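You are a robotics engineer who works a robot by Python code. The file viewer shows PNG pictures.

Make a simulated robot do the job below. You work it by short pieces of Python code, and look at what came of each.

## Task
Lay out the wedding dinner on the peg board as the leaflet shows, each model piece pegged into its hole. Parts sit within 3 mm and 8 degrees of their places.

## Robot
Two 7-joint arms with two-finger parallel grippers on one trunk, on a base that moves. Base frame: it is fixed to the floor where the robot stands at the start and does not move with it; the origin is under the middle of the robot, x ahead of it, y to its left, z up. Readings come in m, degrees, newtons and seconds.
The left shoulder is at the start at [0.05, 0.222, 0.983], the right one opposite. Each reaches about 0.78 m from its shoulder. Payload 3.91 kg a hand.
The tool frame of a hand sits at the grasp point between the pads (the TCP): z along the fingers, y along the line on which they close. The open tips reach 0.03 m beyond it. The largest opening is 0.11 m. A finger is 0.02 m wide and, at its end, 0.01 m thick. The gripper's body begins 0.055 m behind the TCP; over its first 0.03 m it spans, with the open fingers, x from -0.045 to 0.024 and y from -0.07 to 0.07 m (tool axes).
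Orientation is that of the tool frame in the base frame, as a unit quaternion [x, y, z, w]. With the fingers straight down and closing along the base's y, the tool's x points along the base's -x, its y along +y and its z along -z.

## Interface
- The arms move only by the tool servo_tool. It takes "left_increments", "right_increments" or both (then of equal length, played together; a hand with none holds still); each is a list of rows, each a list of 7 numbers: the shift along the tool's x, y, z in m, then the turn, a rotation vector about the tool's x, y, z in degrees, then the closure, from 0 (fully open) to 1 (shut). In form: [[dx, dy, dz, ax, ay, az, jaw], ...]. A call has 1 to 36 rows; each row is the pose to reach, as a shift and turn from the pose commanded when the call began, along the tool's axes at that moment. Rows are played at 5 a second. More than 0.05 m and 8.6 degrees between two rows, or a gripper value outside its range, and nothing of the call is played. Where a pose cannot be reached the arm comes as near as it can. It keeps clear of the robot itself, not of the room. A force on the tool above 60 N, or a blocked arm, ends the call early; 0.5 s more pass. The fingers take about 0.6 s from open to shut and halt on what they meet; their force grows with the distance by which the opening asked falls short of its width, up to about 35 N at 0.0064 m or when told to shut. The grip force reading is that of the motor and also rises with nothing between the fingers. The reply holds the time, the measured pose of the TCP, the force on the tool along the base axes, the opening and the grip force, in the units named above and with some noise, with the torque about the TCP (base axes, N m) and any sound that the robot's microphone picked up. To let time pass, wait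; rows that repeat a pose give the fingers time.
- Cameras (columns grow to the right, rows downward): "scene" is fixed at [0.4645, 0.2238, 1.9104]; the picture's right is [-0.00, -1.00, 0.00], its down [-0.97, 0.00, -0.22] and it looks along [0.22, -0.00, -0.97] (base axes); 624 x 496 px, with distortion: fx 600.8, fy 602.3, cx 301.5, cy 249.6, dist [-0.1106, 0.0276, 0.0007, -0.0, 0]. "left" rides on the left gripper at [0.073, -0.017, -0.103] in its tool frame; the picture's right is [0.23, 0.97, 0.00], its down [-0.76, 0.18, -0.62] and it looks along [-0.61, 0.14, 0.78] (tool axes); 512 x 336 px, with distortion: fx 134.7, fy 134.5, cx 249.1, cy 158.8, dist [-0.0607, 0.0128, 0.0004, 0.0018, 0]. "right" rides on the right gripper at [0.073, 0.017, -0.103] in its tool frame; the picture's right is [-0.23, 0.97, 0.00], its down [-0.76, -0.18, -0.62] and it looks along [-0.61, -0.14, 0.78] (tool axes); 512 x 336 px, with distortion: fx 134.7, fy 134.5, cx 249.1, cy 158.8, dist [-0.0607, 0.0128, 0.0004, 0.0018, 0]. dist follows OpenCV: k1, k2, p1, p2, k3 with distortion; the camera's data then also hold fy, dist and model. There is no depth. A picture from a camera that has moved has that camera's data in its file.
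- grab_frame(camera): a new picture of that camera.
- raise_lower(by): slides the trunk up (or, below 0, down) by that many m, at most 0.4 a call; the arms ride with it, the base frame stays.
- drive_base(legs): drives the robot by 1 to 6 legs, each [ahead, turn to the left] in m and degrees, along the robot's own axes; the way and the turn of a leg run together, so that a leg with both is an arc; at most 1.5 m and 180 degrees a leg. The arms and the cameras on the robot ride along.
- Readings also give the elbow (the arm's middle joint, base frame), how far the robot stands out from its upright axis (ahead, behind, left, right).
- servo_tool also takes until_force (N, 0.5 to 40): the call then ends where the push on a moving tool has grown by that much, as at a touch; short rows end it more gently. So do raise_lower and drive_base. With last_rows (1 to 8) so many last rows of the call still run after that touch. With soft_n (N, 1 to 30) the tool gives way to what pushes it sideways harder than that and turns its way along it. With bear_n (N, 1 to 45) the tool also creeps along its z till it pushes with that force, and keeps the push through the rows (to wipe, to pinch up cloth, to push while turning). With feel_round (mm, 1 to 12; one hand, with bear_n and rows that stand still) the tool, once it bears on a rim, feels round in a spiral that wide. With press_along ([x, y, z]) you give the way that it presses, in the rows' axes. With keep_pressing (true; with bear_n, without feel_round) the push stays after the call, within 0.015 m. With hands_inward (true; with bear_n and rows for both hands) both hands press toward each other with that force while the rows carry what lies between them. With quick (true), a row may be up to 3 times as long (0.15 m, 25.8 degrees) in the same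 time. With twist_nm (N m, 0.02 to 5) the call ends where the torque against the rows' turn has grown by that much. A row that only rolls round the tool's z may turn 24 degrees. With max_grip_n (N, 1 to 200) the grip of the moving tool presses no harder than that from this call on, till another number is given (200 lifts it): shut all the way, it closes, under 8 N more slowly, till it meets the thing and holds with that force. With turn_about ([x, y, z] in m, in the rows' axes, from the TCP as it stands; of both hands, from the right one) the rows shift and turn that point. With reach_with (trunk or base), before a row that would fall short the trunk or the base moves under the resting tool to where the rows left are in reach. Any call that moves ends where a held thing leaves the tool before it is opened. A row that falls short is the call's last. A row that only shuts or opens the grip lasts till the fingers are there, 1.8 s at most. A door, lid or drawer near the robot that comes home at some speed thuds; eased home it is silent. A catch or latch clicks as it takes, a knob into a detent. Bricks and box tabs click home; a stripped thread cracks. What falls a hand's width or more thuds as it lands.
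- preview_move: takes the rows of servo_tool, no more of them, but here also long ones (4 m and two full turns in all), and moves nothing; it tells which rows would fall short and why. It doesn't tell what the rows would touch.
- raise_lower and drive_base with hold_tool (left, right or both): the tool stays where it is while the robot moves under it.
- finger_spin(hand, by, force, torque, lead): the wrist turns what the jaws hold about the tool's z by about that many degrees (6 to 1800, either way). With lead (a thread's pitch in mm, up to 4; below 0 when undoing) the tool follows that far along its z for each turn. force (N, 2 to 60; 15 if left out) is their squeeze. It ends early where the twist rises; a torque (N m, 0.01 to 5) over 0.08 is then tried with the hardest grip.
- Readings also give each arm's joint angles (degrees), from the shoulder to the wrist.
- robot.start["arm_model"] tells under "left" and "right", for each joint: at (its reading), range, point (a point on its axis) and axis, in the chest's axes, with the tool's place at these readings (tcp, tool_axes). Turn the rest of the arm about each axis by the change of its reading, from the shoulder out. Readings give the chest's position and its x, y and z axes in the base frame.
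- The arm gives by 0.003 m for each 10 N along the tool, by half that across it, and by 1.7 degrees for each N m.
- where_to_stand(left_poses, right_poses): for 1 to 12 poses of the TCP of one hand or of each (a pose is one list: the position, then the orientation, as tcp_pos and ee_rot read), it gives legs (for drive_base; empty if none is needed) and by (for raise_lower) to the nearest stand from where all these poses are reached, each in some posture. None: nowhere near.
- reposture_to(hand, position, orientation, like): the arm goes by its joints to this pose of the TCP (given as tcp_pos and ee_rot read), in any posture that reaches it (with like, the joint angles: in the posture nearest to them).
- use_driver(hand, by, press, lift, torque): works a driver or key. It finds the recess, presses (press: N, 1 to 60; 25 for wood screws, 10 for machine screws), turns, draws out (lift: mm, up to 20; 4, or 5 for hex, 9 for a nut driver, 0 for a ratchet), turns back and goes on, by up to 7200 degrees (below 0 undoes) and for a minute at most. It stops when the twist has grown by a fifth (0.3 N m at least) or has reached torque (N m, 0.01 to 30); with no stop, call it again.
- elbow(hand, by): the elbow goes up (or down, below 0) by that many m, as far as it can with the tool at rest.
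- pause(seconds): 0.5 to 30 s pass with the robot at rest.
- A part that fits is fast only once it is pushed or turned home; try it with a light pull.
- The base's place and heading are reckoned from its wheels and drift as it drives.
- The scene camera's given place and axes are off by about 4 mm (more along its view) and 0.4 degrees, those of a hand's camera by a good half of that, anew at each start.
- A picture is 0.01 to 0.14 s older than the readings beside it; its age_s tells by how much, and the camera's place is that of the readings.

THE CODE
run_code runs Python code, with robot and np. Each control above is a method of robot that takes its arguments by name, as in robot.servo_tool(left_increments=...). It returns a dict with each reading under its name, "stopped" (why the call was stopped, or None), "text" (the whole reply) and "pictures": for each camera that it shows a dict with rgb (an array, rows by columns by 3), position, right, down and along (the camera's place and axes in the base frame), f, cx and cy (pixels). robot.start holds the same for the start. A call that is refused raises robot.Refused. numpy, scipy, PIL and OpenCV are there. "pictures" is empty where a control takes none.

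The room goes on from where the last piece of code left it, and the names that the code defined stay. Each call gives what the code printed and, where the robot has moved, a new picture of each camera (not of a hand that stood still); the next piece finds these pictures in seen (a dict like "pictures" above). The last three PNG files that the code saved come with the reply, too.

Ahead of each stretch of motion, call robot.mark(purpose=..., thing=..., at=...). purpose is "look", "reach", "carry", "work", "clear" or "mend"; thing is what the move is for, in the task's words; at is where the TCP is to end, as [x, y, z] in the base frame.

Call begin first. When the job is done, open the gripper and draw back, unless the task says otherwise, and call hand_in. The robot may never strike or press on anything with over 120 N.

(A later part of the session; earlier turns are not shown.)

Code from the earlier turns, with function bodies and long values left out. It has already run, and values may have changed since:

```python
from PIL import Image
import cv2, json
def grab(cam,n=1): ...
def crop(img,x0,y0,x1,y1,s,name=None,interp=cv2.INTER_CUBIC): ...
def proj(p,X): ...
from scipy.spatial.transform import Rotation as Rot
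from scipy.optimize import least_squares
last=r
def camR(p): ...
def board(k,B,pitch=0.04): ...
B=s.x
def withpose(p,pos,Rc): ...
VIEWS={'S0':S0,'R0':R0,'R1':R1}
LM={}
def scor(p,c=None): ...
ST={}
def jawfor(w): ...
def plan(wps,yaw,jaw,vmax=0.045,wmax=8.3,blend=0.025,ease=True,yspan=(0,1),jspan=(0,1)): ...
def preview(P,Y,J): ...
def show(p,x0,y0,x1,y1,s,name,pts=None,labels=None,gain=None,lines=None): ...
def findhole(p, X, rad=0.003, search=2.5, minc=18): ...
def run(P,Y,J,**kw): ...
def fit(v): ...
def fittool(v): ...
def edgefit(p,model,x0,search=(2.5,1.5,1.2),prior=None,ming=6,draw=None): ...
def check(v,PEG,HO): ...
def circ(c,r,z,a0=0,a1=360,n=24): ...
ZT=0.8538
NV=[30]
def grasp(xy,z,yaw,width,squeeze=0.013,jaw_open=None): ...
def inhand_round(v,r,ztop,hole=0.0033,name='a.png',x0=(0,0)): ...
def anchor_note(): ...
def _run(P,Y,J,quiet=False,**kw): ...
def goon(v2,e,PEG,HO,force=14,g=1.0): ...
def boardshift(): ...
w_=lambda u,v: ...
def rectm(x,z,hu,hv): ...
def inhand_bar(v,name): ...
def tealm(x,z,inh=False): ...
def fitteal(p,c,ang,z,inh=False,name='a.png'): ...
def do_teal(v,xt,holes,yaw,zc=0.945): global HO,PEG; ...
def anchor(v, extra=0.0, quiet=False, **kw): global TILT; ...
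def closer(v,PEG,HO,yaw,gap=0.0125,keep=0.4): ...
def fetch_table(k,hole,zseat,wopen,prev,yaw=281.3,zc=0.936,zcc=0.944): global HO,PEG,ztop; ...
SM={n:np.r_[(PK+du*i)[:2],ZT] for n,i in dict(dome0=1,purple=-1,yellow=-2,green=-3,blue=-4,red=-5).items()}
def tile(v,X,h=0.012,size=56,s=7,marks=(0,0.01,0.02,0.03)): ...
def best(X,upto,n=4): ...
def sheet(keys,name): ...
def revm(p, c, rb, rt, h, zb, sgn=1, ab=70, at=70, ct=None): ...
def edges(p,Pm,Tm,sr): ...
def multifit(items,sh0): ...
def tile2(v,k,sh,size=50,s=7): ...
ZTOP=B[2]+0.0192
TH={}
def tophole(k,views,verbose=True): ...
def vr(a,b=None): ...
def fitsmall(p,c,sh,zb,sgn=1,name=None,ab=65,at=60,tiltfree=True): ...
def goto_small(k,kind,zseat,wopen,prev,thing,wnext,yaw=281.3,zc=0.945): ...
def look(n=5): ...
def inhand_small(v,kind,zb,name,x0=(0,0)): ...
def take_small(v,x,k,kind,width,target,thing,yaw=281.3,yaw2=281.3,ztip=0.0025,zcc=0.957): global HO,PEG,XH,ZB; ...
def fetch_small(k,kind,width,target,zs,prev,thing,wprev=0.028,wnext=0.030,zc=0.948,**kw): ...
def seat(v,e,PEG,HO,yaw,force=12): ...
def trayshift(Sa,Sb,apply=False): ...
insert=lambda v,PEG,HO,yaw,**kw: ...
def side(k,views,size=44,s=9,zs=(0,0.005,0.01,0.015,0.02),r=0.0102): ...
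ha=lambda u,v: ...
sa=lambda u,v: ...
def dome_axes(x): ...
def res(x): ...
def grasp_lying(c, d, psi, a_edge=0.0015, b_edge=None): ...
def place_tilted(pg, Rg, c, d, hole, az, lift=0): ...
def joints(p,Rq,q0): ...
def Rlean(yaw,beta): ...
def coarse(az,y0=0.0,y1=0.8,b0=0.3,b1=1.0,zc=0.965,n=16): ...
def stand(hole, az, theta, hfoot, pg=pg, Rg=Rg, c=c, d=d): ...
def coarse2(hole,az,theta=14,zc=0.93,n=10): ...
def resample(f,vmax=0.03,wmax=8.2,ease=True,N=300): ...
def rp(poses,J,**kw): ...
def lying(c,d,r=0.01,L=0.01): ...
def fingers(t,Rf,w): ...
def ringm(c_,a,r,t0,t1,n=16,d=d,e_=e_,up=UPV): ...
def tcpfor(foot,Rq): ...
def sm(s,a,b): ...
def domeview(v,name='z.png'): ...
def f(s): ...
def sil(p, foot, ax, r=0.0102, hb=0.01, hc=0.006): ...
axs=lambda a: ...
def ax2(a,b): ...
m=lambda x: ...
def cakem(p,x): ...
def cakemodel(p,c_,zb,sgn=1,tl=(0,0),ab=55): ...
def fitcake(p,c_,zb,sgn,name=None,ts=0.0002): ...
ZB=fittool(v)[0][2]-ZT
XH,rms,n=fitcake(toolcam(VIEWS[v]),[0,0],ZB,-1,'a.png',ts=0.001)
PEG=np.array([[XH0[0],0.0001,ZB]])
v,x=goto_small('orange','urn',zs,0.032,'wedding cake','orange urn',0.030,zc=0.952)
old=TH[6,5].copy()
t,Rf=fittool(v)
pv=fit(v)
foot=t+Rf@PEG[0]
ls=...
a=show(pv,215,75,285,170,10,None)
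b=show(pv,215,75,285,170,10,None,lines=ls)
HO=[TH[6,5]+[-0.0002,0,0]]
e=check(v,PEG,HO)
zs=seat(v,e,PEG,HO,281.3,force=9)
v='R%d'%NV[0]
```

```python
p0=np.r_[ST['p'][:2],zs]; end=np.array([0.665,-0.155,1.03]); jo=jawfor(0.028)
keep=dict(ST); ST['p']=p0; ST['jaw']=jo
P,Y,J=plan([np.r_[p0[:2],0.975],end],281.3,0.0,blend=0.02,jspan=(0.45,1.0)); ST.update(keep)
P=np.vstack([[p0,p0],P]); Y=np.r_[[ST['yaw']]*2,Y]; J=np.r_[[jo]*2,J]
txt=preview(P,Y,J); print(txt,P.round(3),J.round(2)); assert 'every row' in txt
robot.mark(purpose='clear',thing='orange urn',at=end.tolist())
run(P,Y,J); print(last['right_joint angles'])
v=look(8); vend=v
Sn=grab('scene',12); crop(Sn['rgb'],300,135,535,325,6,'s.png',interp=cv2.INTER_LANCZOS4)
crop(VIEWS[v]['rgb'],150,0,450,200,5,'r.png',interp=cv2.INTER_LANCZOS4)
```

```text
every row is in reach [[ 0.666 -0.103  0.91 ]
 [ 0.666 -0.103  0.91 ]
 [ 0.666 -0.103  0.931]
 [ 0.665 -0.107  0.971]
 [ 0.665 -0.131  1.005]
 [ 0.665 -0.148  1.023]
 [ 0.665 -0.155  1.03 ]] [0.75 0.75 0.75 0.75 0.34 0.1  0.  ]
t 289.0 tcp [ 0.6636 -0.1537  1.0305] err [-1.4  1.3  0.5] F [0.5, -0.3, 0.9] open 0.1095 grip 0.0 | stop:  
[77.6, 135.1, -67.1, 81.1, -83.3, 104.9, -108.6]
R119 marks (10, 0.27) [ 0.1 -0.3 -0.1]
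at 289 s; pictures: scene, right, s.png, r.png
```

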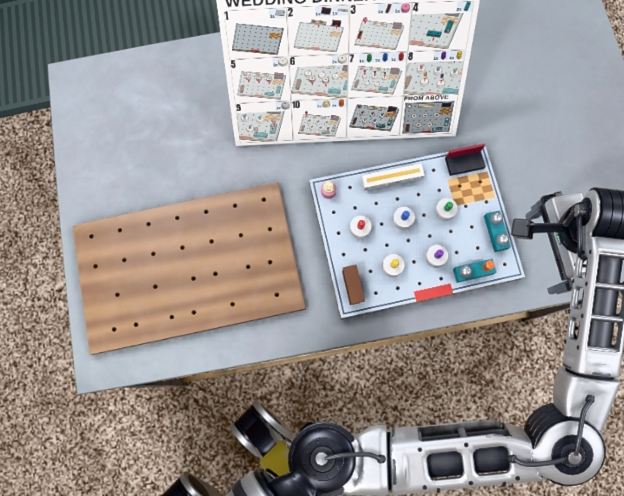

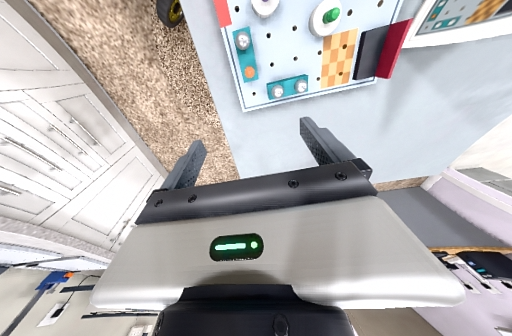

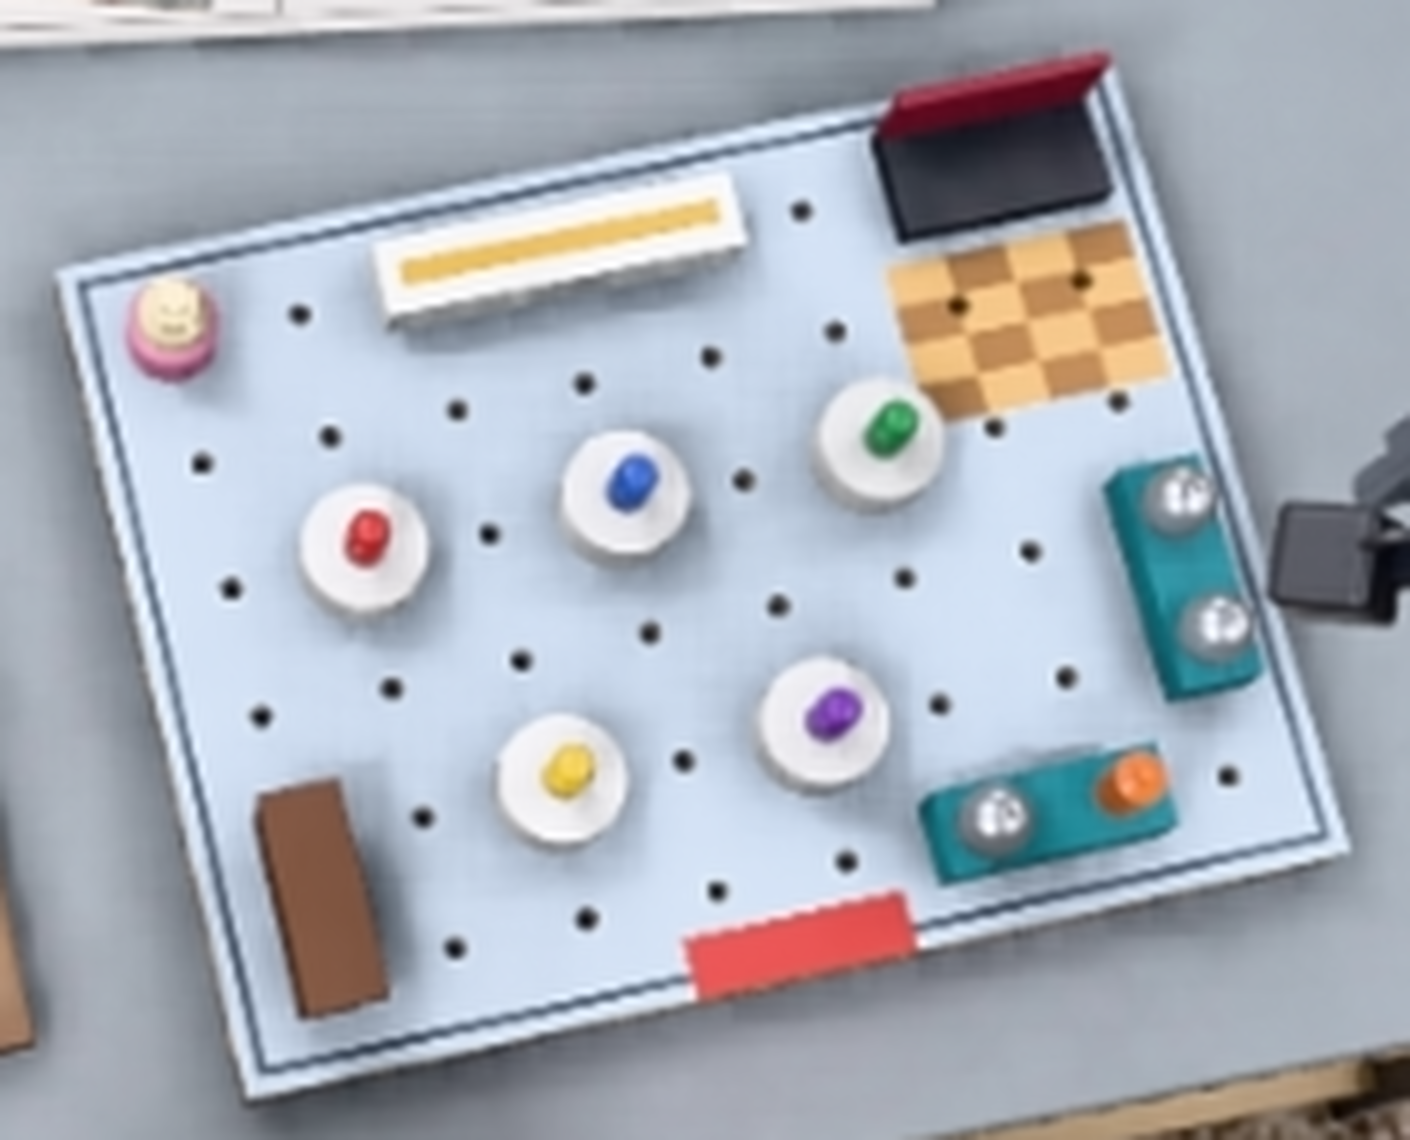

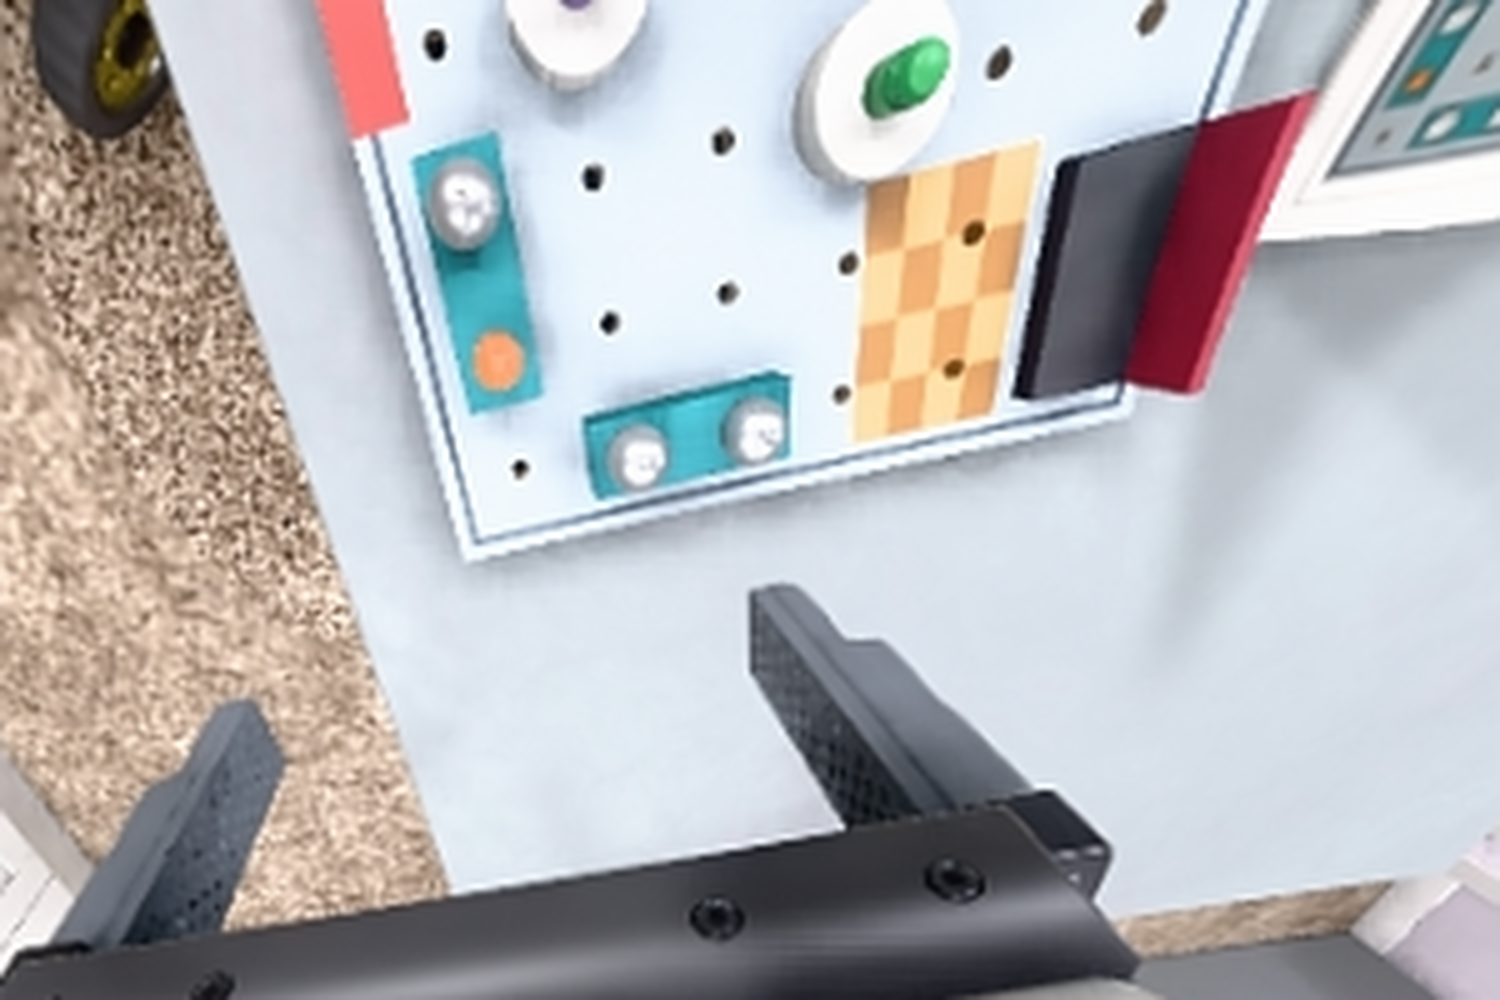

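```python
ps=scor(Sn)
# scene camera against the free board holes
free=[(i,j) for i in range(8) for j in range(6) if (i,j) not in [(0,0),(2,0),(3,0),(4,0),(6,0),(7,0),(1,2),(3,2),(5,2),(2,4),(4,4),(0,4),(0,5),(7,3),(7,4),(5,5),(6,5)]]
ob=[(board(k,B),findhole(ps,board(k,B),0.0035,search=2.5)) for k in free]; ob=[(a,np.array(b)[:2]) for a,b in ob if b is not None]
Xs=np.array([a for a,b in ob]); Us=np.array([b for a,b in ob]); print(len(ob),'holes, px off',(Us-proj(ps,Xs)).mean(0).round(2),(Us-proj(ps,Xs)).std(0).round(2))
Rc=camR(ps); so=least_squares(lambda d_:np.r_[((proj(withpose(ps,ps['position']+d_[:3],Rot.from_rotvec(d_[3:]).as_matrix()@Rc),Xs)-Us)/0.1).ravel(),d_/([0.002]*3+[0.002]*3)],np.zeros(6),x_scale='jac')
ps=withpose(ps,ps['position']+so.x[:3],Rot.from_rotvec(so.x[3:]).as_matrix()@Rc)
def models():
    ls=[]
    for k in[(1,2),(3,2),(5,2),(2,4),(4,4)]:
        c_=board(k,B); ls+=[circ(c_,0.0195,ZTOP,0,359.9)[0],circ(c_,0.005,ZTOP+0.0233,0,359.9)[0]]
    for k in[(7,3),(7,4),(5,5)]:
        c_=board(k,B); ls+=[circ(c_,0.0102,ZTOP+a,0,359.9)[0] for a in(0,0.01)]
    c_=board((6,5),B); ls+=[circ(c_,0.0073,ZTOP+a,0,359.9)[0] for a in(0,0.023)]
    c_=board((0,0),B); ls+=[circ(c_,0.014,ZTOP,0,359.9)[0],circ(c_,0.0105,ZTOP+0.0085,0,359.9)[0],circ(c_,0.005,ZTOP+0.0225,0,359.9)[0]]
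    return ls
show(ps,305,140,530,322,7,'s.png',lines=models())
show(fit('R118'),215,0,420,175,7,'r.png',lines=models())
p=fit('R115'); uv=proj(p,board((0,0),B))[0]; print('cake in R115',uv)
show(fit('R119'),220,0,350,110,10,'z.png',lines=models())
```

```text
27 holes, px off [-0.08 -0.08] [0.2  0.13]
code14:15: RuntimeWarning: invalid value encountered in cast
  cv2.polylines(a,[np.round(uv*16).astype(np.int32)],False,(0,255,0),1,cv2.LINE_AA,4)
cake in R115 [292.02596332 231.19774275]
at 289 s; pictures: s.png, r.png, z.png
```

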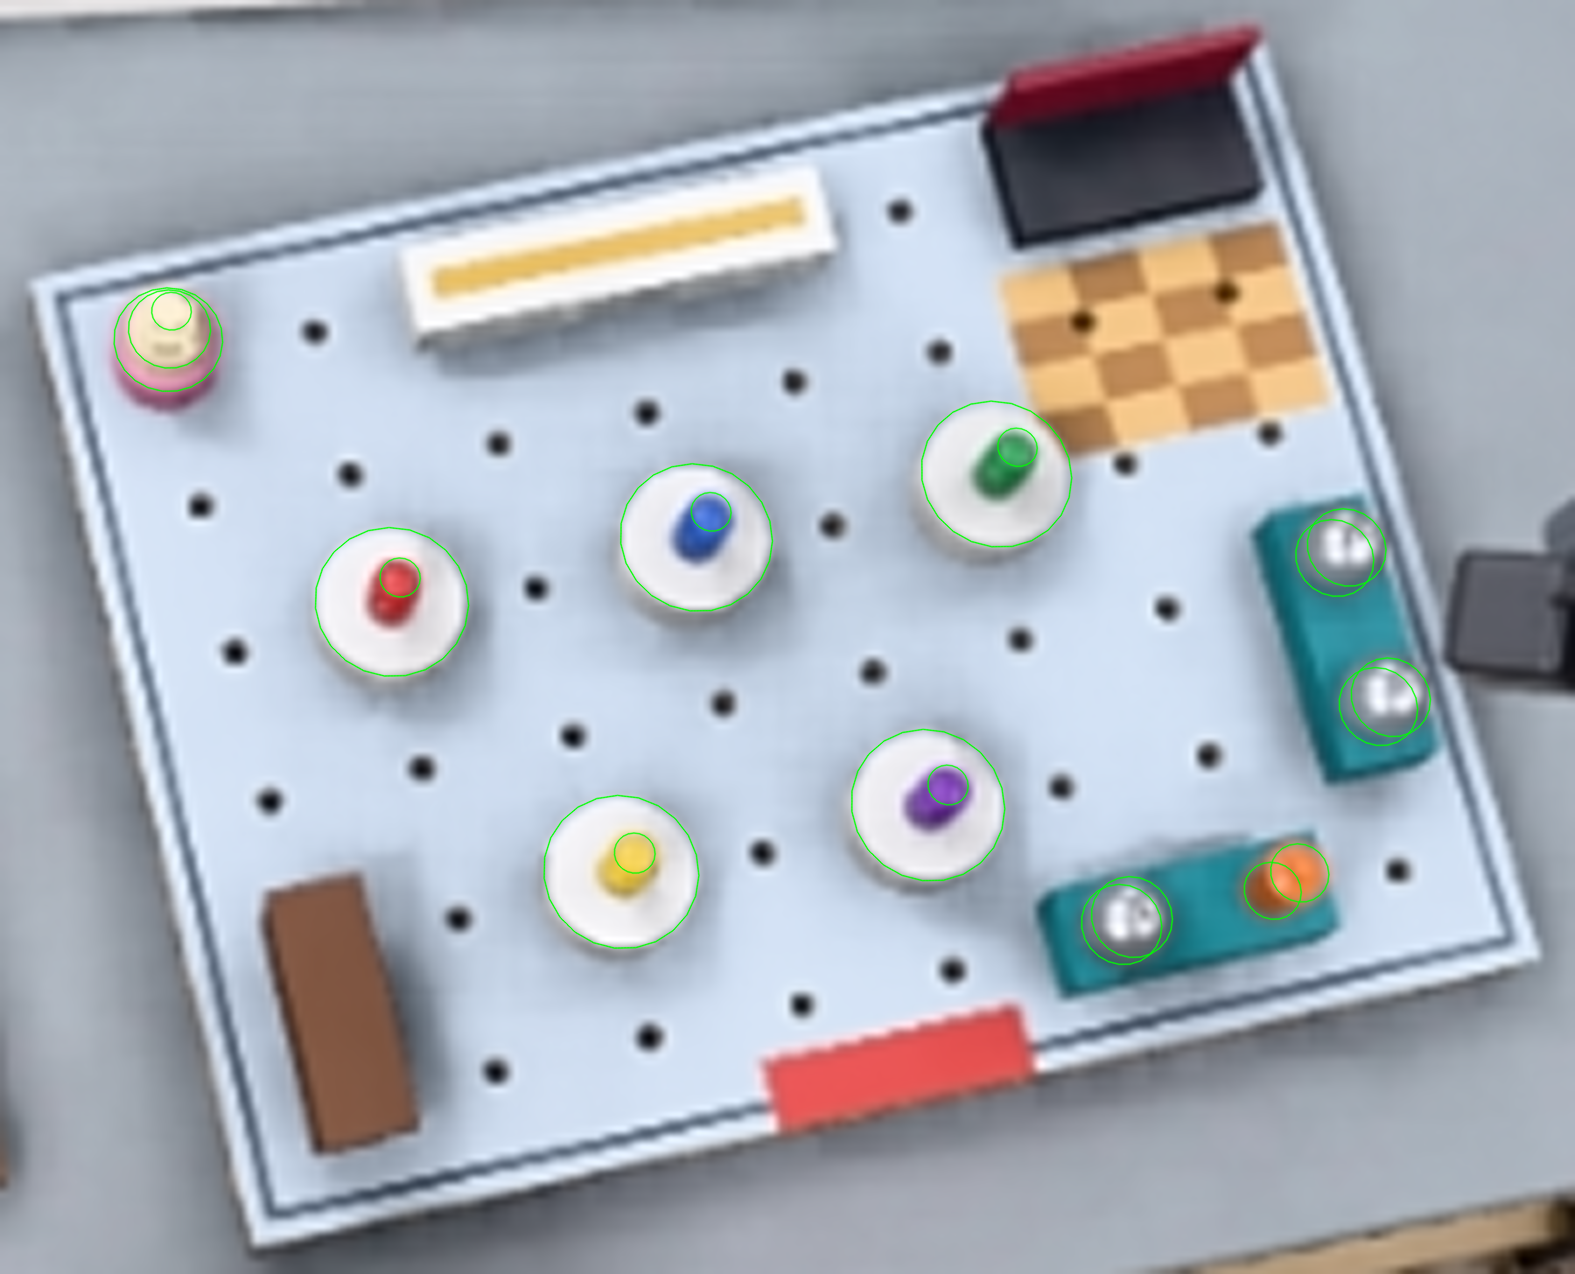

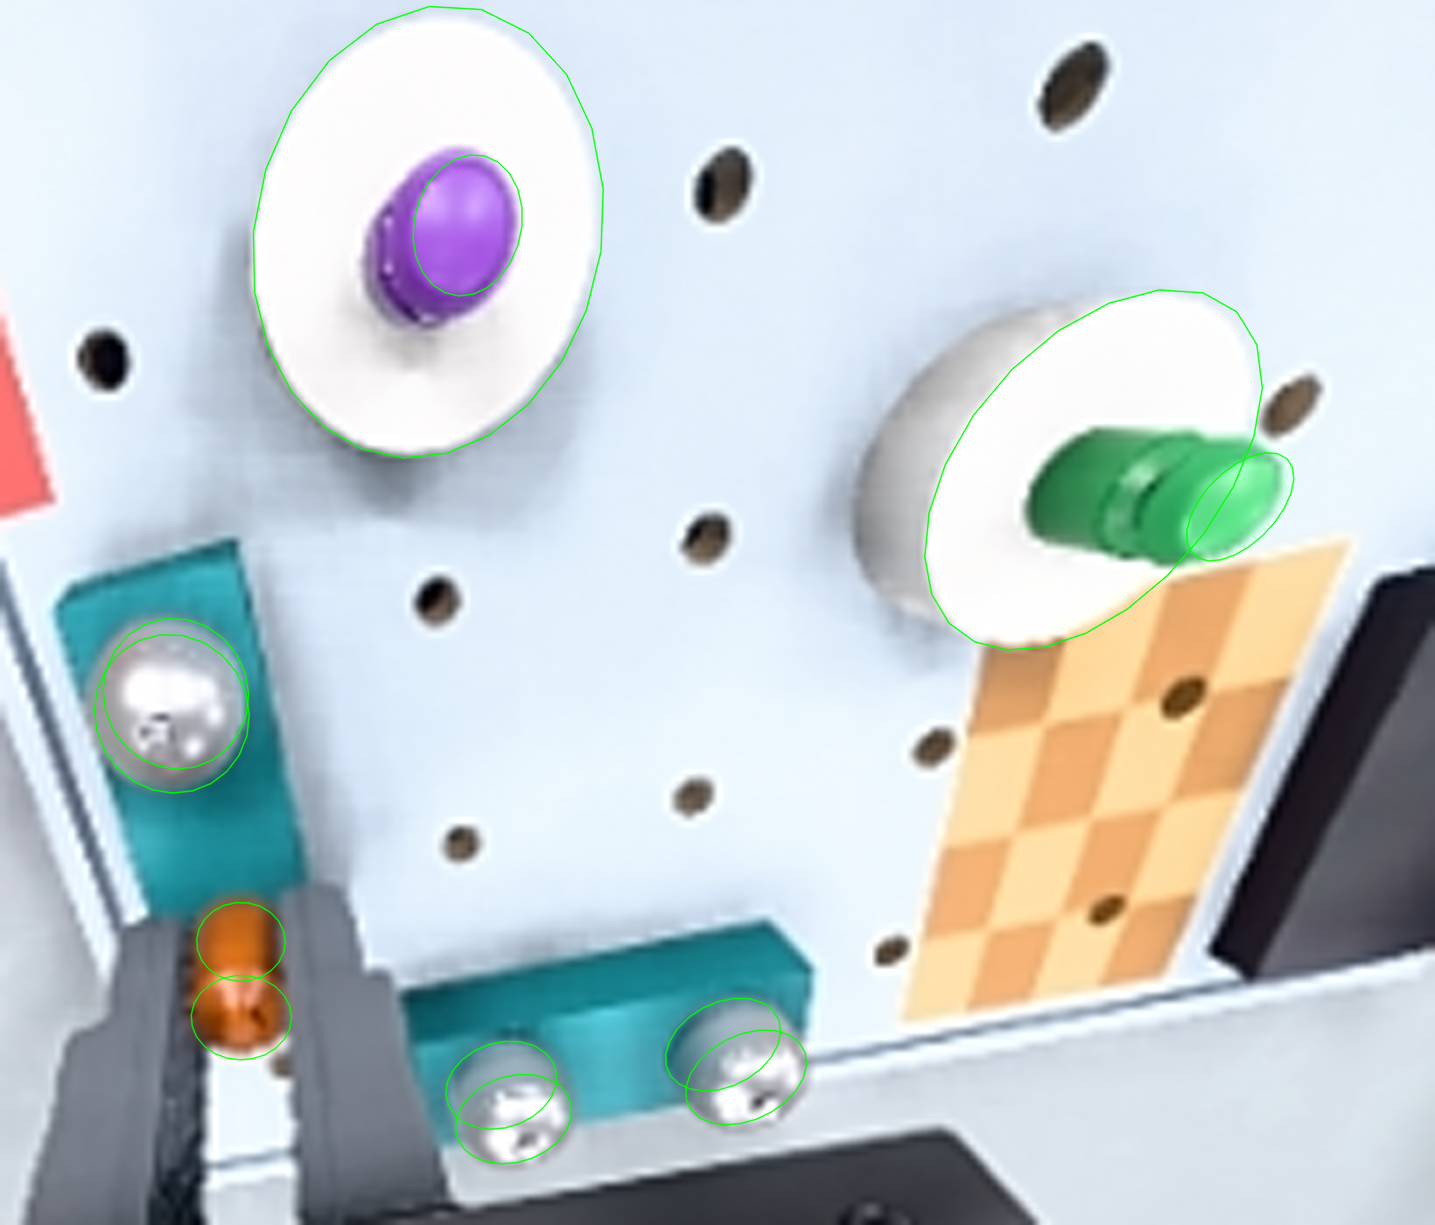

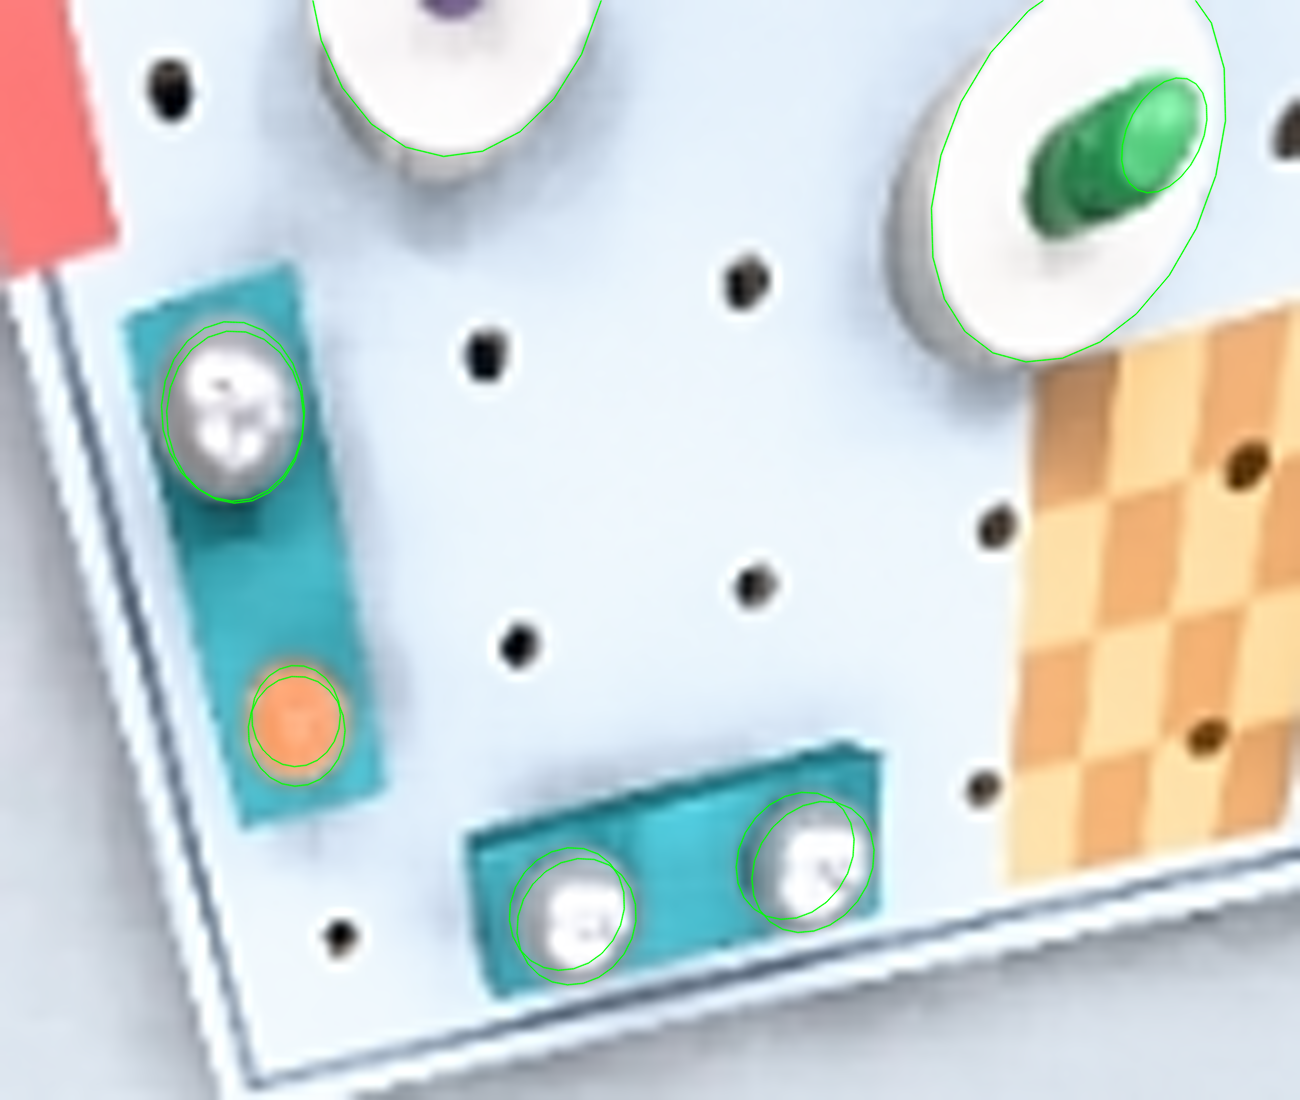

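Request:
hand_in()

```text
Handed in.
```

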